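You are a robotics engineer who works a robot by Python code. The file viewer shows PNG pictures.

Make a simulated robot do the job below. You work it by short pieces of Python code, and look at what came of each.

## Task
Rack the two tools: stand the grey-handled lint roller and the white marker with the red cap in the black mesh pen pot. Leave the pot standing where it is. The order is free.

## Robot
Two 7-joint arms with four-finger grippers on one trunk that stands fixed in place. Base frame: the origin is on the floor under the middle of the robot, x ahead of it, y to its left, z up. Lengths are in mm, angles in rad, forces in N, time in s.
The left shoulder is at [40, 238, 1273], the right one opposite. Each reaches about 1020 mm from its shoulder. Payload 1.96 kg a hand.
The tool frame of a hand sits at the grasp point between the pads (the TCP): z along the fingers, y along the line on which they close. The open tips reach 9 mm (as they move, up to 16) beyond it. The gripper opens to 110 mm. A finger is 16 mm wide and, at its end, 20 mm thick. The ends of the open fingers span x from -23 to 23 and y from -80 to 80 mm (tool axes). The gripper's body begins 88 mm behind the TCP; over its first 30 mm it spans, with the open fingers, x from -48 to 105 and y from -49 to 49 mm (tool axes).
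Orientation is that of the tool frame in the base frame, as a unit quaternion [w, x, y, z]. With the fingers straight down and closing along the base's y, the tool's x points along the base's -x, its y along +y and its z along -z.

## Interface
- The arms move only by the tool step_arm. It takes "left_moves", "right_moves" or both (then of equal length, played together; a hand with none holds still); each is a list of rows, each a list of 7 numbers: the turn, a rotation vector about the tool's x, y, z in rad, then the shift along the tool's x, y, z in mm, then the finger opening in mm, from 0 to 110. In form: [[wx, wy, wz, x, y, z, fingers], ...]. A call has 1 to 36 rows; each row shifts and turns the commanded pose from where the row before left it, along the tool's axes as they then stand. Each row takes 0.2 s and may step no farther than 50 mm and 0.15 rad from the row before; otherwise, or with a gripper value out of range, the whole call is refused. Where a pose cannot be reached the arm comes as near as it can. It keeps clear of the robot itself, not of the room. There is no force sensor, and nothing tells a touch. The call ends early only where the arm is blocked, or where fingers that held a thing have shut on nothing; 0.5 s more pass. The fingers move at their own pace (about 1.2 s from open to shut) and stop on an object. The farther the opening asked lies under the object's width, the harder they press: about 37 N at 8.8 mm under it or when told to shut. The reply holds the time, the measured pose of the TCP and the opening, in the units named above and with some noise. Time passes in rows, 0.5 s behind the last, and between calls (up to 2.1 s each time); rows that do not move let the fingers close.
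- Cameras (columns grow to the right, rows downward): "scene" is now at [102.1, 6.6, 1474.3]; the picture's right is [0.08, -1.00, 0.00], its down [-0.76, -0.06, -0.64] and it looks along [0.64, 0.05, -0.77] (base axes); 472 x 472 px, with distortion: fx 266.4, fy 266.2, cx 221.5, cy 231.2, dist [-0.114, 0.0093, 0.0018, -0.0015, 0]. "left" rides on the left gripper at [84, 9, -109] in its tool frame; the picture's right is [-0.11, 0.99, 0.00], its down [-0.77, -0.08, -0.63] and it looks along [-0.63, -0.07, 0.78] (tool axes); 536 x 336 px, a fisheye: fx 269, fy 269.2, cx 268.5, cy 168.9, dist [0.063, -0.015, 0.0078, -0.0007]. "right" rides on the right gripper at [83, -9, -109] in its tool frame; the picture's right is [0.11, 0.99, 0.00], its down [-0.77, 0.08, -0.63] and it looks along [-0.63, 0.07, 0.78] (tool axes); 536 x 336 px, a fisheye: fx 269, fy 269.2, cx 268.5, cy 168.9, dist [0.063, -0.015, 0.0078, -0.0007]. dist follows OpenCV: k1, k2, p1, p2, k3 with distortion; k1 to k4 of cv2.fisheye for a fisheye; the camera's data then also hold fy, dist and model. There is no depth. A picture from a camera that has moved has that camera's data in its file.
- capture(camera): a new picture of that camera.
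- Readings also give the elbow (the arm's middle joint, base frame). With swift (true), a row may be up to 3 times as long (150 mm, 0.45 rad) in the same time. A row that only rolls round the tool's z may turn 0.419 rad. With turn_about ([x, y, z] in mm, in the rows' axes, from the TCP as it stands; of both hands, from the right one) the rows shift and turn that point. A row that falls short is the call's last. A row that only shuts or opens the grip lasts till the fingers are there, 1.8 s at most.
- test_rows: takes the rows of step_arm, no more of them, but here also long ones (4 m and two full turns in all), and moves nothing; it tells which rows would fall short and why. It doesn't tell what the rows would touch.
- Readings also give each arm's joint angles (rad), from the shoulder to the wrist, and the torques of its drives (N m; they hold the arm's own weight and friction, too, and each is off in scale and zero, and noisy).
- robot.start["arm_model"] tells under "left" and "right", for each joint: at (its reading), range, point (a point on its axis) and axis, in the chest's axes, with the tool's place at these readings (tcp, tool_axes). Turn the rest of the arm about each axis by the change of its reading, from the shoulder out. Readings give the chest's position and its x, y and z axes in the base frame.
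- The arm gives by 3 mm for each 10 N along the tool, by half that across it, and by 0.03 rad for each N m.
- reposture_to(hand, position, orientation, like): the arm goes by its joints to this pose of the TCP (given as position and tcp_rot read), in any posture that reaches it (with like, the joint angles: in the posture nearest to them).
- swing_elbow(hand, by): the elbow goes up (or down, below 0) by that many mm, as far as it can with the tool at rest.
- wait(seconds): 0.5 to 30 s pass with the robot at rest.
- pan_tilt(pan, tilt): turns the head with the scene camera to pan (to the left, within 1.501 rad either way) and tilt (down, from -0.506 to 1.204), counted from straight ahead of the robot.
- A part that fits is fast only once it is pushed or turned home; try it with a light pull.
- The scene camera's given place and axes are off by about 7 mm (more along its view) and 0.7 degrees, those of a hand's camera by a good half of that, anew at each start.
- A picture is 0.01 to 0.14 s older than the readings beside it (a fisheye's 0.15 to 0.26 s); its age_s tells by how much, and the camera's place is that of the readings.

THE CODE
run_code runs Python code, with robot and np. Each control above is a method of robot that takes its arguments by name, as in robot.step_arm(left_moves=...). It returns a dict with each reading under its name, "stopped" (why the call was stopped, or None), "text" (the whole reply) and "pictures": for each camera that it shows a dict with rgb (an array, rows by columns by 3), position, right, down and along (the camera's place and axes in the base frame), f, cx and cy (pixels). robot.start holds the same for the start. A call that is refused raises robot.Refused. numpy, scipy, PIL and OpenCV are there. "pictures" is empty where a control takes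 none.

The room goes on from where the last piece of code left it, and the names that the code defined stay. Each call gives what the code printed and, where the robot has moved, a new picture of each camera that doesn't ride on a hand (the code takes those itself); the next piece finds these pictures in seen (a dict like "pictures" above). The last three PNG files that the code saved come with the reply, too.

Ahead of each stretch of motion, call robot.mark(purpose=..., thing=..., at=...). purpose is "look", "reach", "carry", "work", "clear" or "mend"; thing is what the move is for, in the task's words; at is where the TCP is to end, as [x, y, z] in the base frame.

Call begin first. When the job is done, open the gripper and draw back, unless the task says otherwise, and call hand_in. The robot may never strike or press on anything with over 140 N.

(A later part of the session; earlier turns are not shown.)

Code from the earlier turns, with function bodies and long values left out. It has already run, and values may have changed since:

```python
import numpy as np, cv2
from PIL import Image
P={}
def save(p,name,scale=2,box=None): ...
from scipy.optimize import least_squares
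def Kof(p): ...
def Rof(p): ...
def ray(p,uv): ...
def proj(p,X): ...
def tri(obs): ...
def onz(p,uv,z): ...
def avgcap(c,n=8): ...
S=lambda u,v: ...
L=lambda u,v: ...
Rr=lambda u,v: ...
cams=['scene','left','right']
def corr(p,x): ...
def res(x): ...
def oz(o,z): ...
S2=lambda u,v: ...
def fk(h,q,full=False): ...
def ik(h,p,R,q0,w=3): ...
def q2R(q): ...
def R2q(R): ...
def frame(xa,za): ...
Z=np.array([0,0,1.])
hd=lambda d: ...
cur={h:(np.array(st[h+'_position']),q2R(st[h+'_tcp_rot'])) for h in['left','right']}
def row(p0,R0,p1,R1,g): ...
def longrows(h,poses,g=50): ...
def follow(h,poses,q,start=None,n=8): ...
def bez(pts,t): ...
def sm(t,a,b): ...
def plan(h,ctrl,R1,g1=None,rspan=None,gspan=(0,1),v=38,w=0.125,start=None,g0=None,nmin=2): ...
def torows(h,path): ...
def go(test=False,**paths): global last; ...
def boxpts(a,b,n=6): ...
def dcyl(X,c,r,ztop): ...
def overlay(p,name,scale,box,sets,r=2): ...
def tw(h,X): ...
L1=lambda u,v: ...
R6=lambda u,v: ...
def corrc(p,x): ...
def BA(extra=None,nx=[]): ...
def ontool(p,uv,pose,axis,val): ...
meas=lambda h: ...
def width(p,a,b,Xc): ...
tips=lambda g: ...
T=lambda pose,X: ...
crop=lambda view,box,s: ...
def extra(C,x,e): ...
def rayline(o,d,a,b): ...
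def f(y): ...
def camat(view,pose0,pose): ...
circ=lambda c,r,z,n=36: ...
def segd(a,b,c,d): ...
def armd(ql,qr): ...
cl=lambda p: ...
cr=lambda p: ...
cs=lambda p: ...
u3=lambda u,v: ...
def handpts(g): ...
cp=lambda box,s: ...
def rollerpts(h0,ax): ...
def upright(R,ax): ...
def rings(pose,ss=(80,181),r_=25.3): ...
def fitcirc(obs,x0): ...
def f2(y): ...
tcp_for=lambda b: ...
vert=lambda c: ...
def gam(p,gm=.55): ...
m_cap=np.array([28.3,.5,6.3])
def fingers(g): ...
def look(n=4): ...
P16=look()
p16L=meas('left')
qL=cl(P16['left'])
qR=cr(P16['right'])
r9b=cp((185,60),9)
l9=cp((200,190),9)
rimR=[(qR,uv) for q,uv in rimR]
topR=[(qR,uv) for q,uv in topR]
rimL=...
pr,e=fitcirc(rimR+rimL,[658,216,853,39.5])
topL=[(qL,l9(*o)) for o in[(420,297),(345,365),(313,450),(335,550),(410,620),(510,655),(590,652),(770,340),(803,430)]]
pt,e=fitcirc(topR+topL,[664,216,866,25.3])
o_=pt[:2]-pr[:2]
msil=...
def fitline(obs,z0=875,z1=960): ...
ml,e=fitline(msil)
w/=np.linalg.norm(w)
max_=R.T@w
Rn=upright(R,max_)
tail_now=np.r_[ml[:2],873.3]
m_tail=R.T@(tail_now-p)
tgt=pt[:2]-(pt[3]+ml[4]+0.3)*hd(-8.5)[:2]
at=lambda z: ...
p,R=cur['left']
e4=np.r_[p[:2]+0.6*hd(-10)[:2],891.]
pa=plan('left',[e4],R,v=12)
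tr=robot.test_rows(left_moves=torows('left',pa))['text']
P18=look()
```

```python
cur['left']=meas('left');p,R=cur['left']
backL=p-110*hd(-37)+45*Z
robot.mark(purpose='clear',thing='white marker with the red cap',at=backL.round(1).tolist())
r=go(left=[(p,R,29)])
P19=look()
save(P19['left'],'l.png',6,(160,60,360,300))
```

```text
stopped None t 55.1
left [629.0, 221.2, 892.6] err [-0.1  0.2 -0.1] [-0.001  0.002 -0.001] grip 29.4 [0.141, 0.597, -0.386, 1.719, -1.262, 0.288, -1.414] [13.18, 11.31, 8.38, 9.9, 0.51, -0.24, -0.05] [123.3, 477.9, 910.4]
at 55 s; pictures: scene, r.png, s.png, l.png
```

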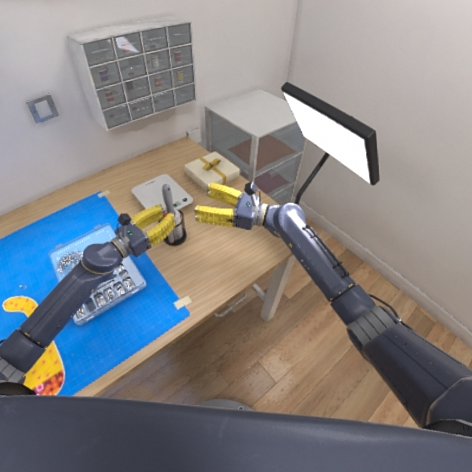

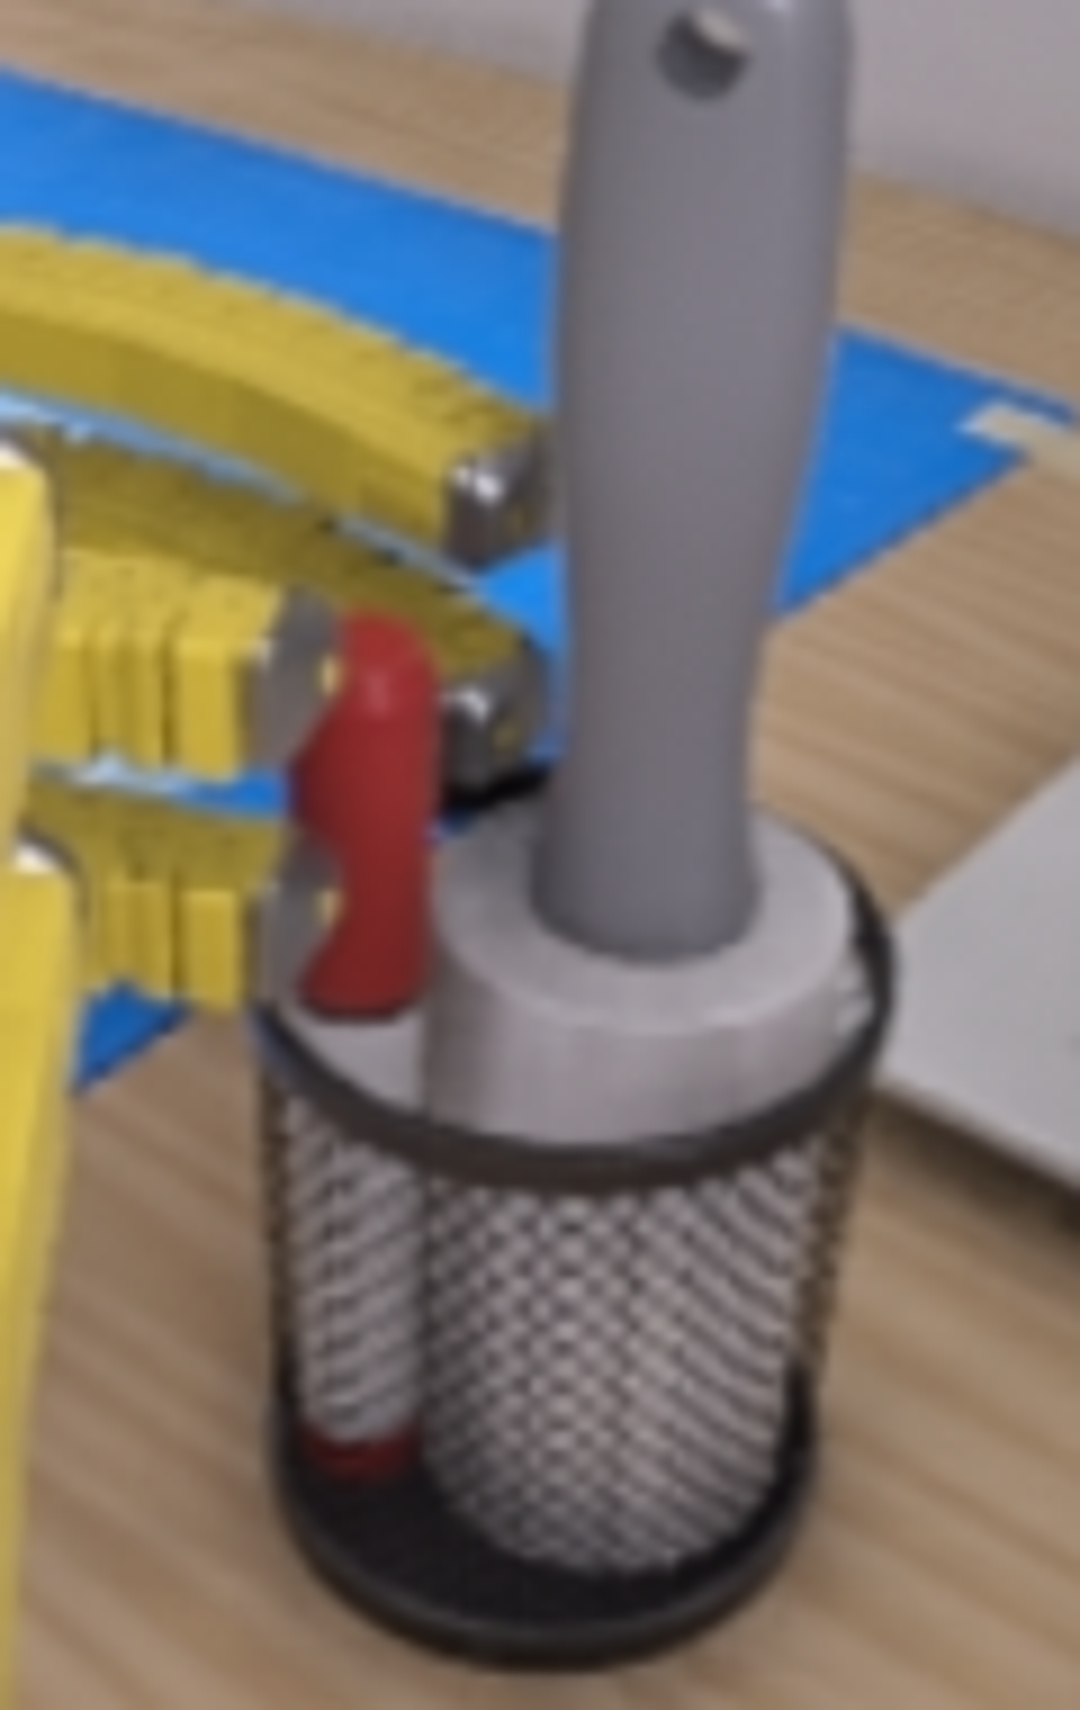

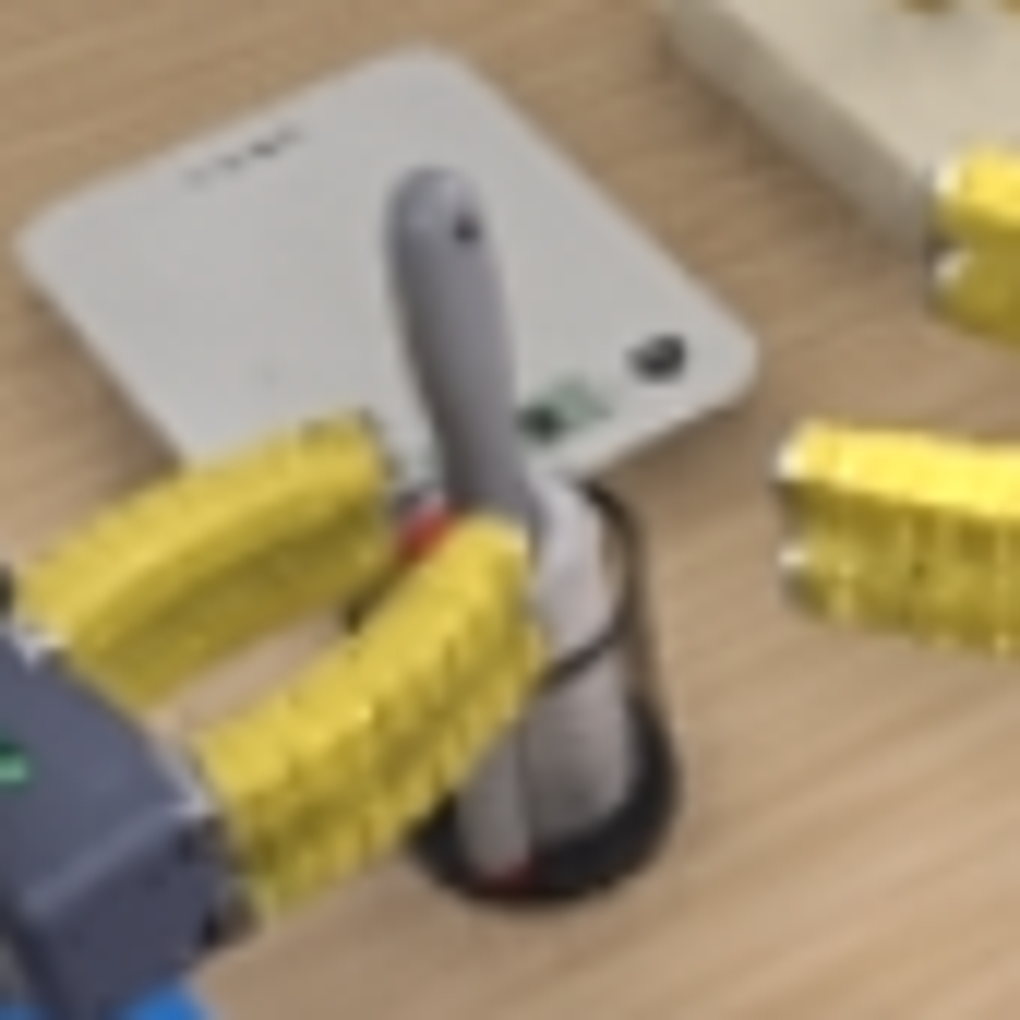

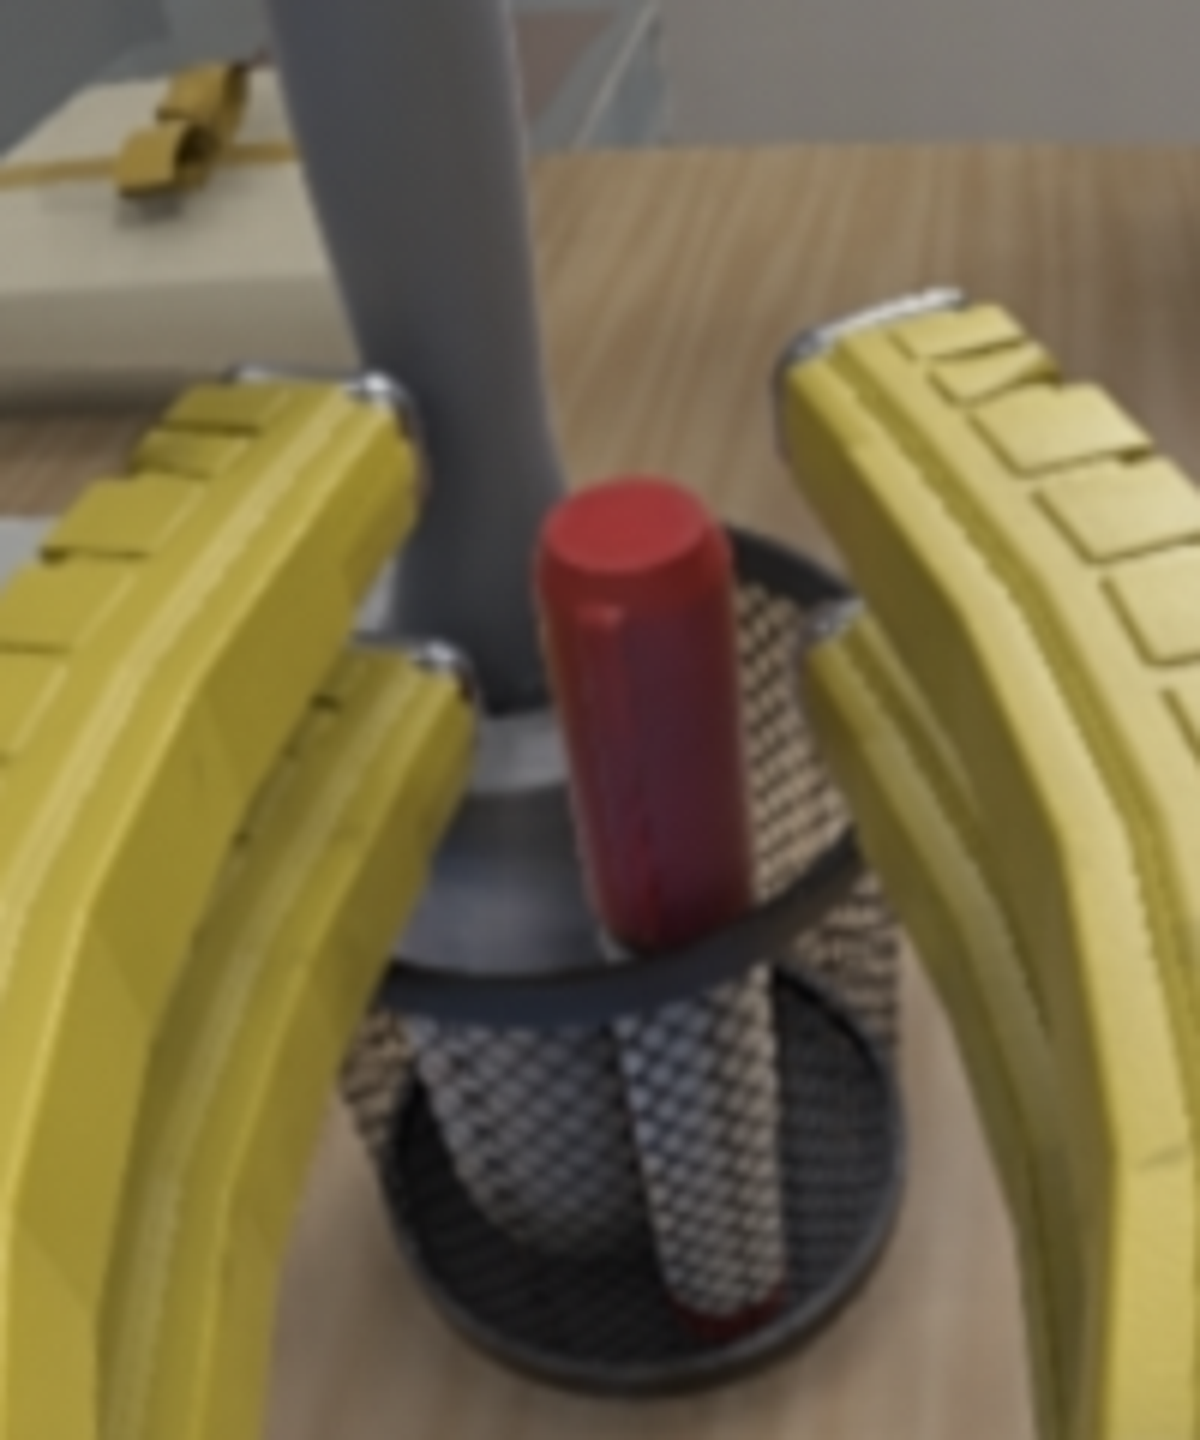

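```python
cur['left']=meas('left');p,R=cur['left']
pa=plan('left',[p-55*hd(-37)+8*Z,backL],R,80,gspan=(.25,1),v=30)
tr=robot.test_rows(left_moves=torows('left',pa))['text'];print(tr);assert 'every row' in tr
robot.mark(purpose='clear',thing='white marker with the red cap',at=backL.round(1).tolist())
r=go(left=pa)
P20={c:avgcap(c,4) for c in cams}
top,e=tri([(cl(P19['left']),cp((160,60),6)(630,524)),(cr(P19['right']),r9b(362,642))]);print('marker top',top,e,'tail above desk',top[2]-137.6-758.7)
save(P20['right'],'r.png',6,(180,40,360,260));save(P20['left'],'l.png',2.5)
Image.fromarray(np.hstack([P['scene']['rgb'][130:340,30:320],P20['scene']['rgb'][130:340,30:320]])).resize((1740,630),Image.BICUBIC).save('s.png')
```

```text
every row is in reach
stopped None t 56.9
left [541.8, 288.6, 935.9] err [ 0.55  1.4  -1.8 ] [-0.    -0.004 -0.002] grip 79.4 [-0.119, 0.759, -0.185, 1.962, -1.182, 0.298, -1.396] [7.25, 15.57, 9.37, 9.3, 0.39, -0.23, -0.17] [33.3, 537.5, 945.2]
marker top [636.097 217.897 898.776] [0.3, 0.3] tail above desk 2.4759976438590456
at 57 s; pictures: scene, r.png, l.png, s.png
```

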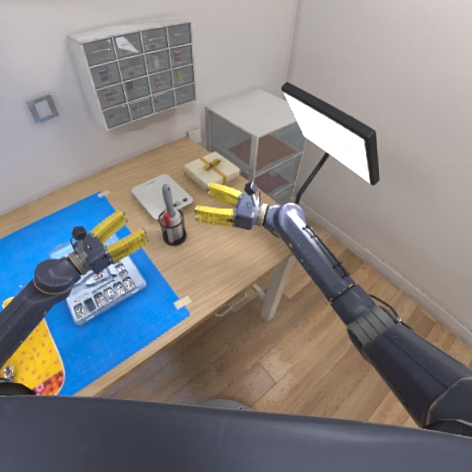

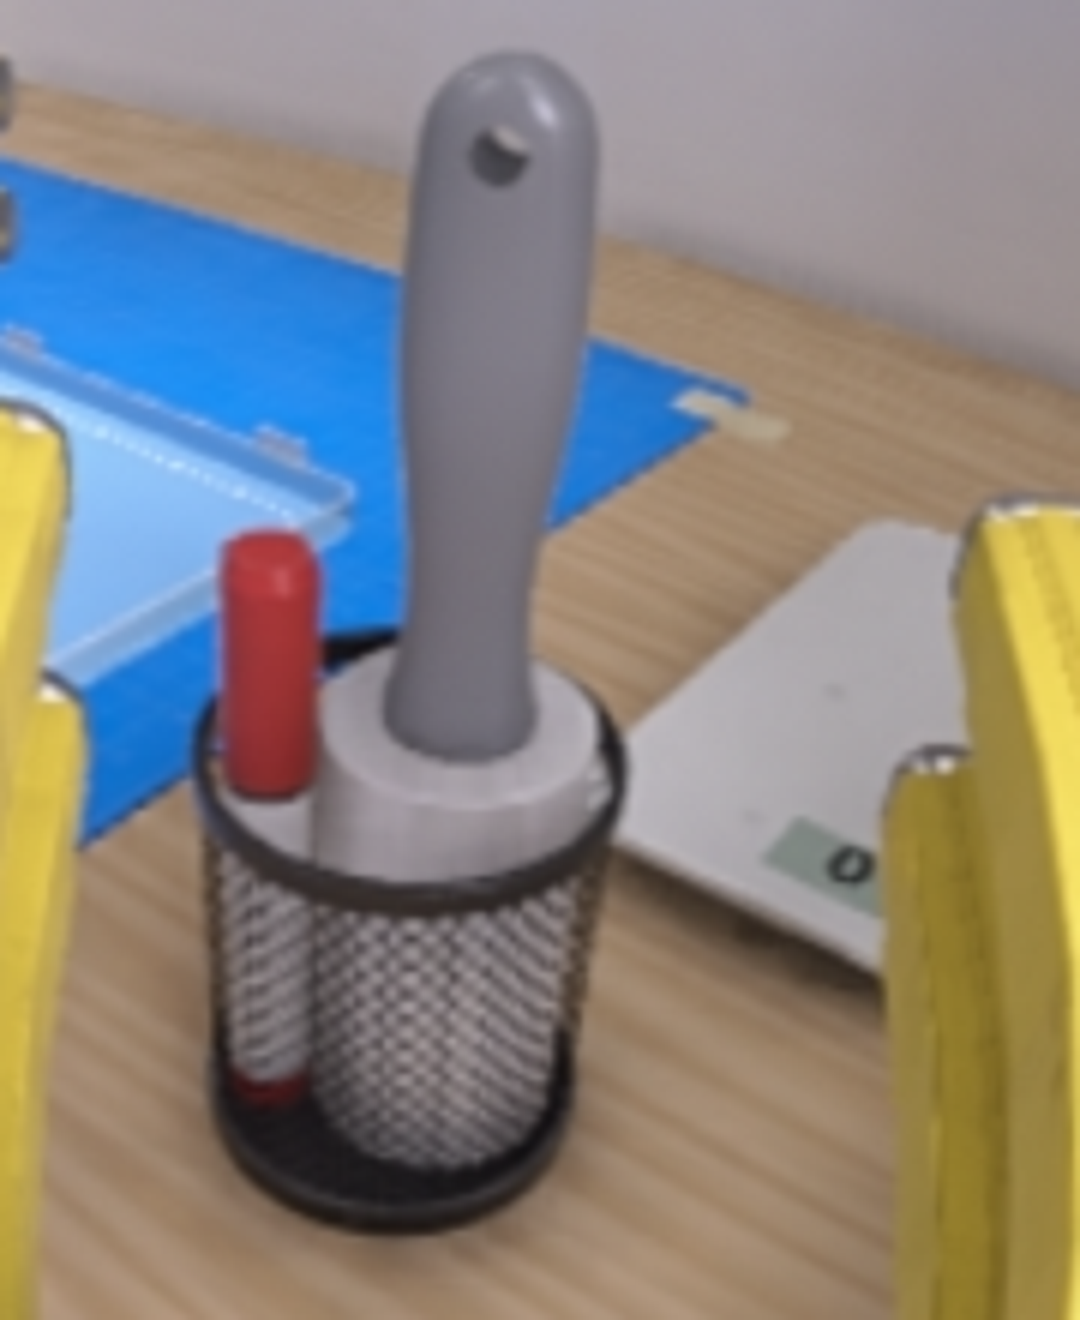

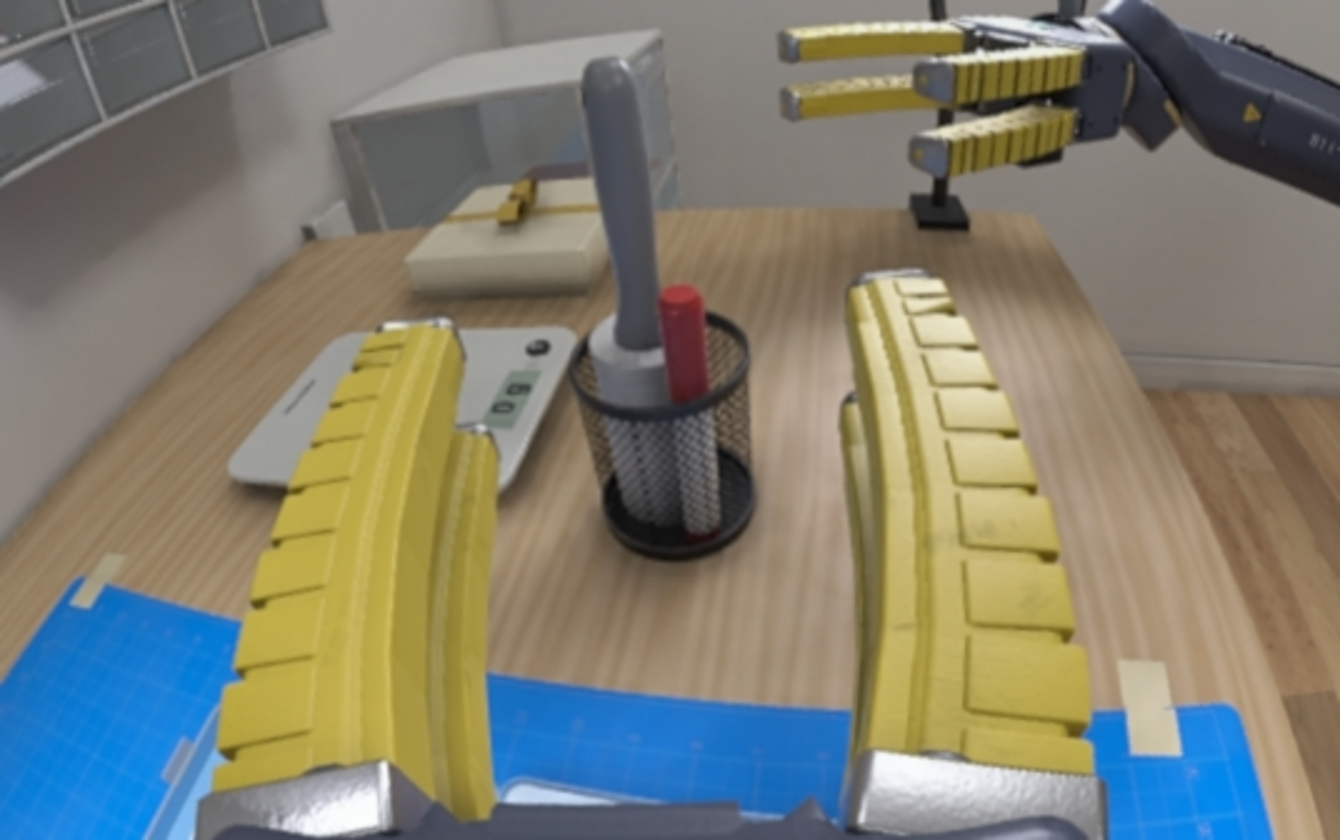

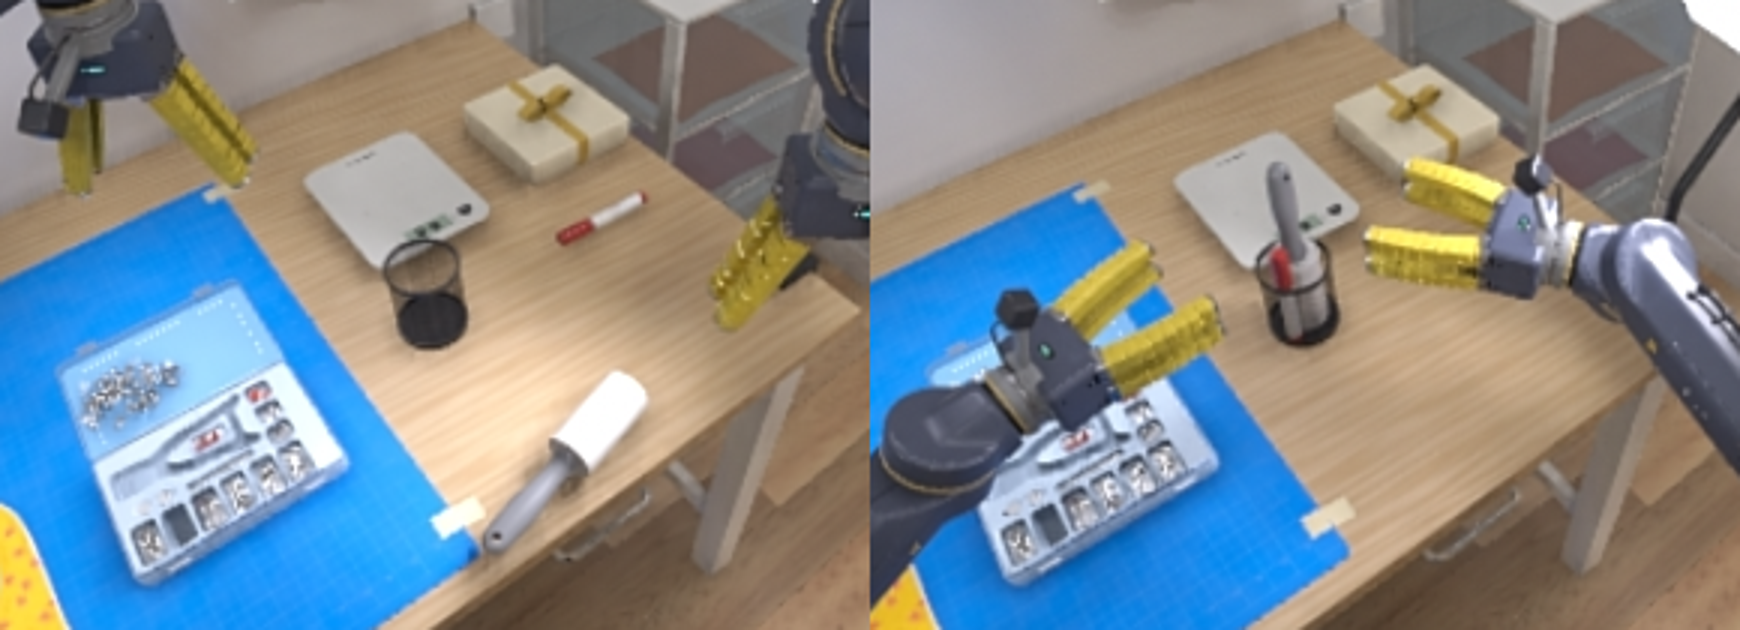

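Request:
hand_in()

```text
Handed in.
```

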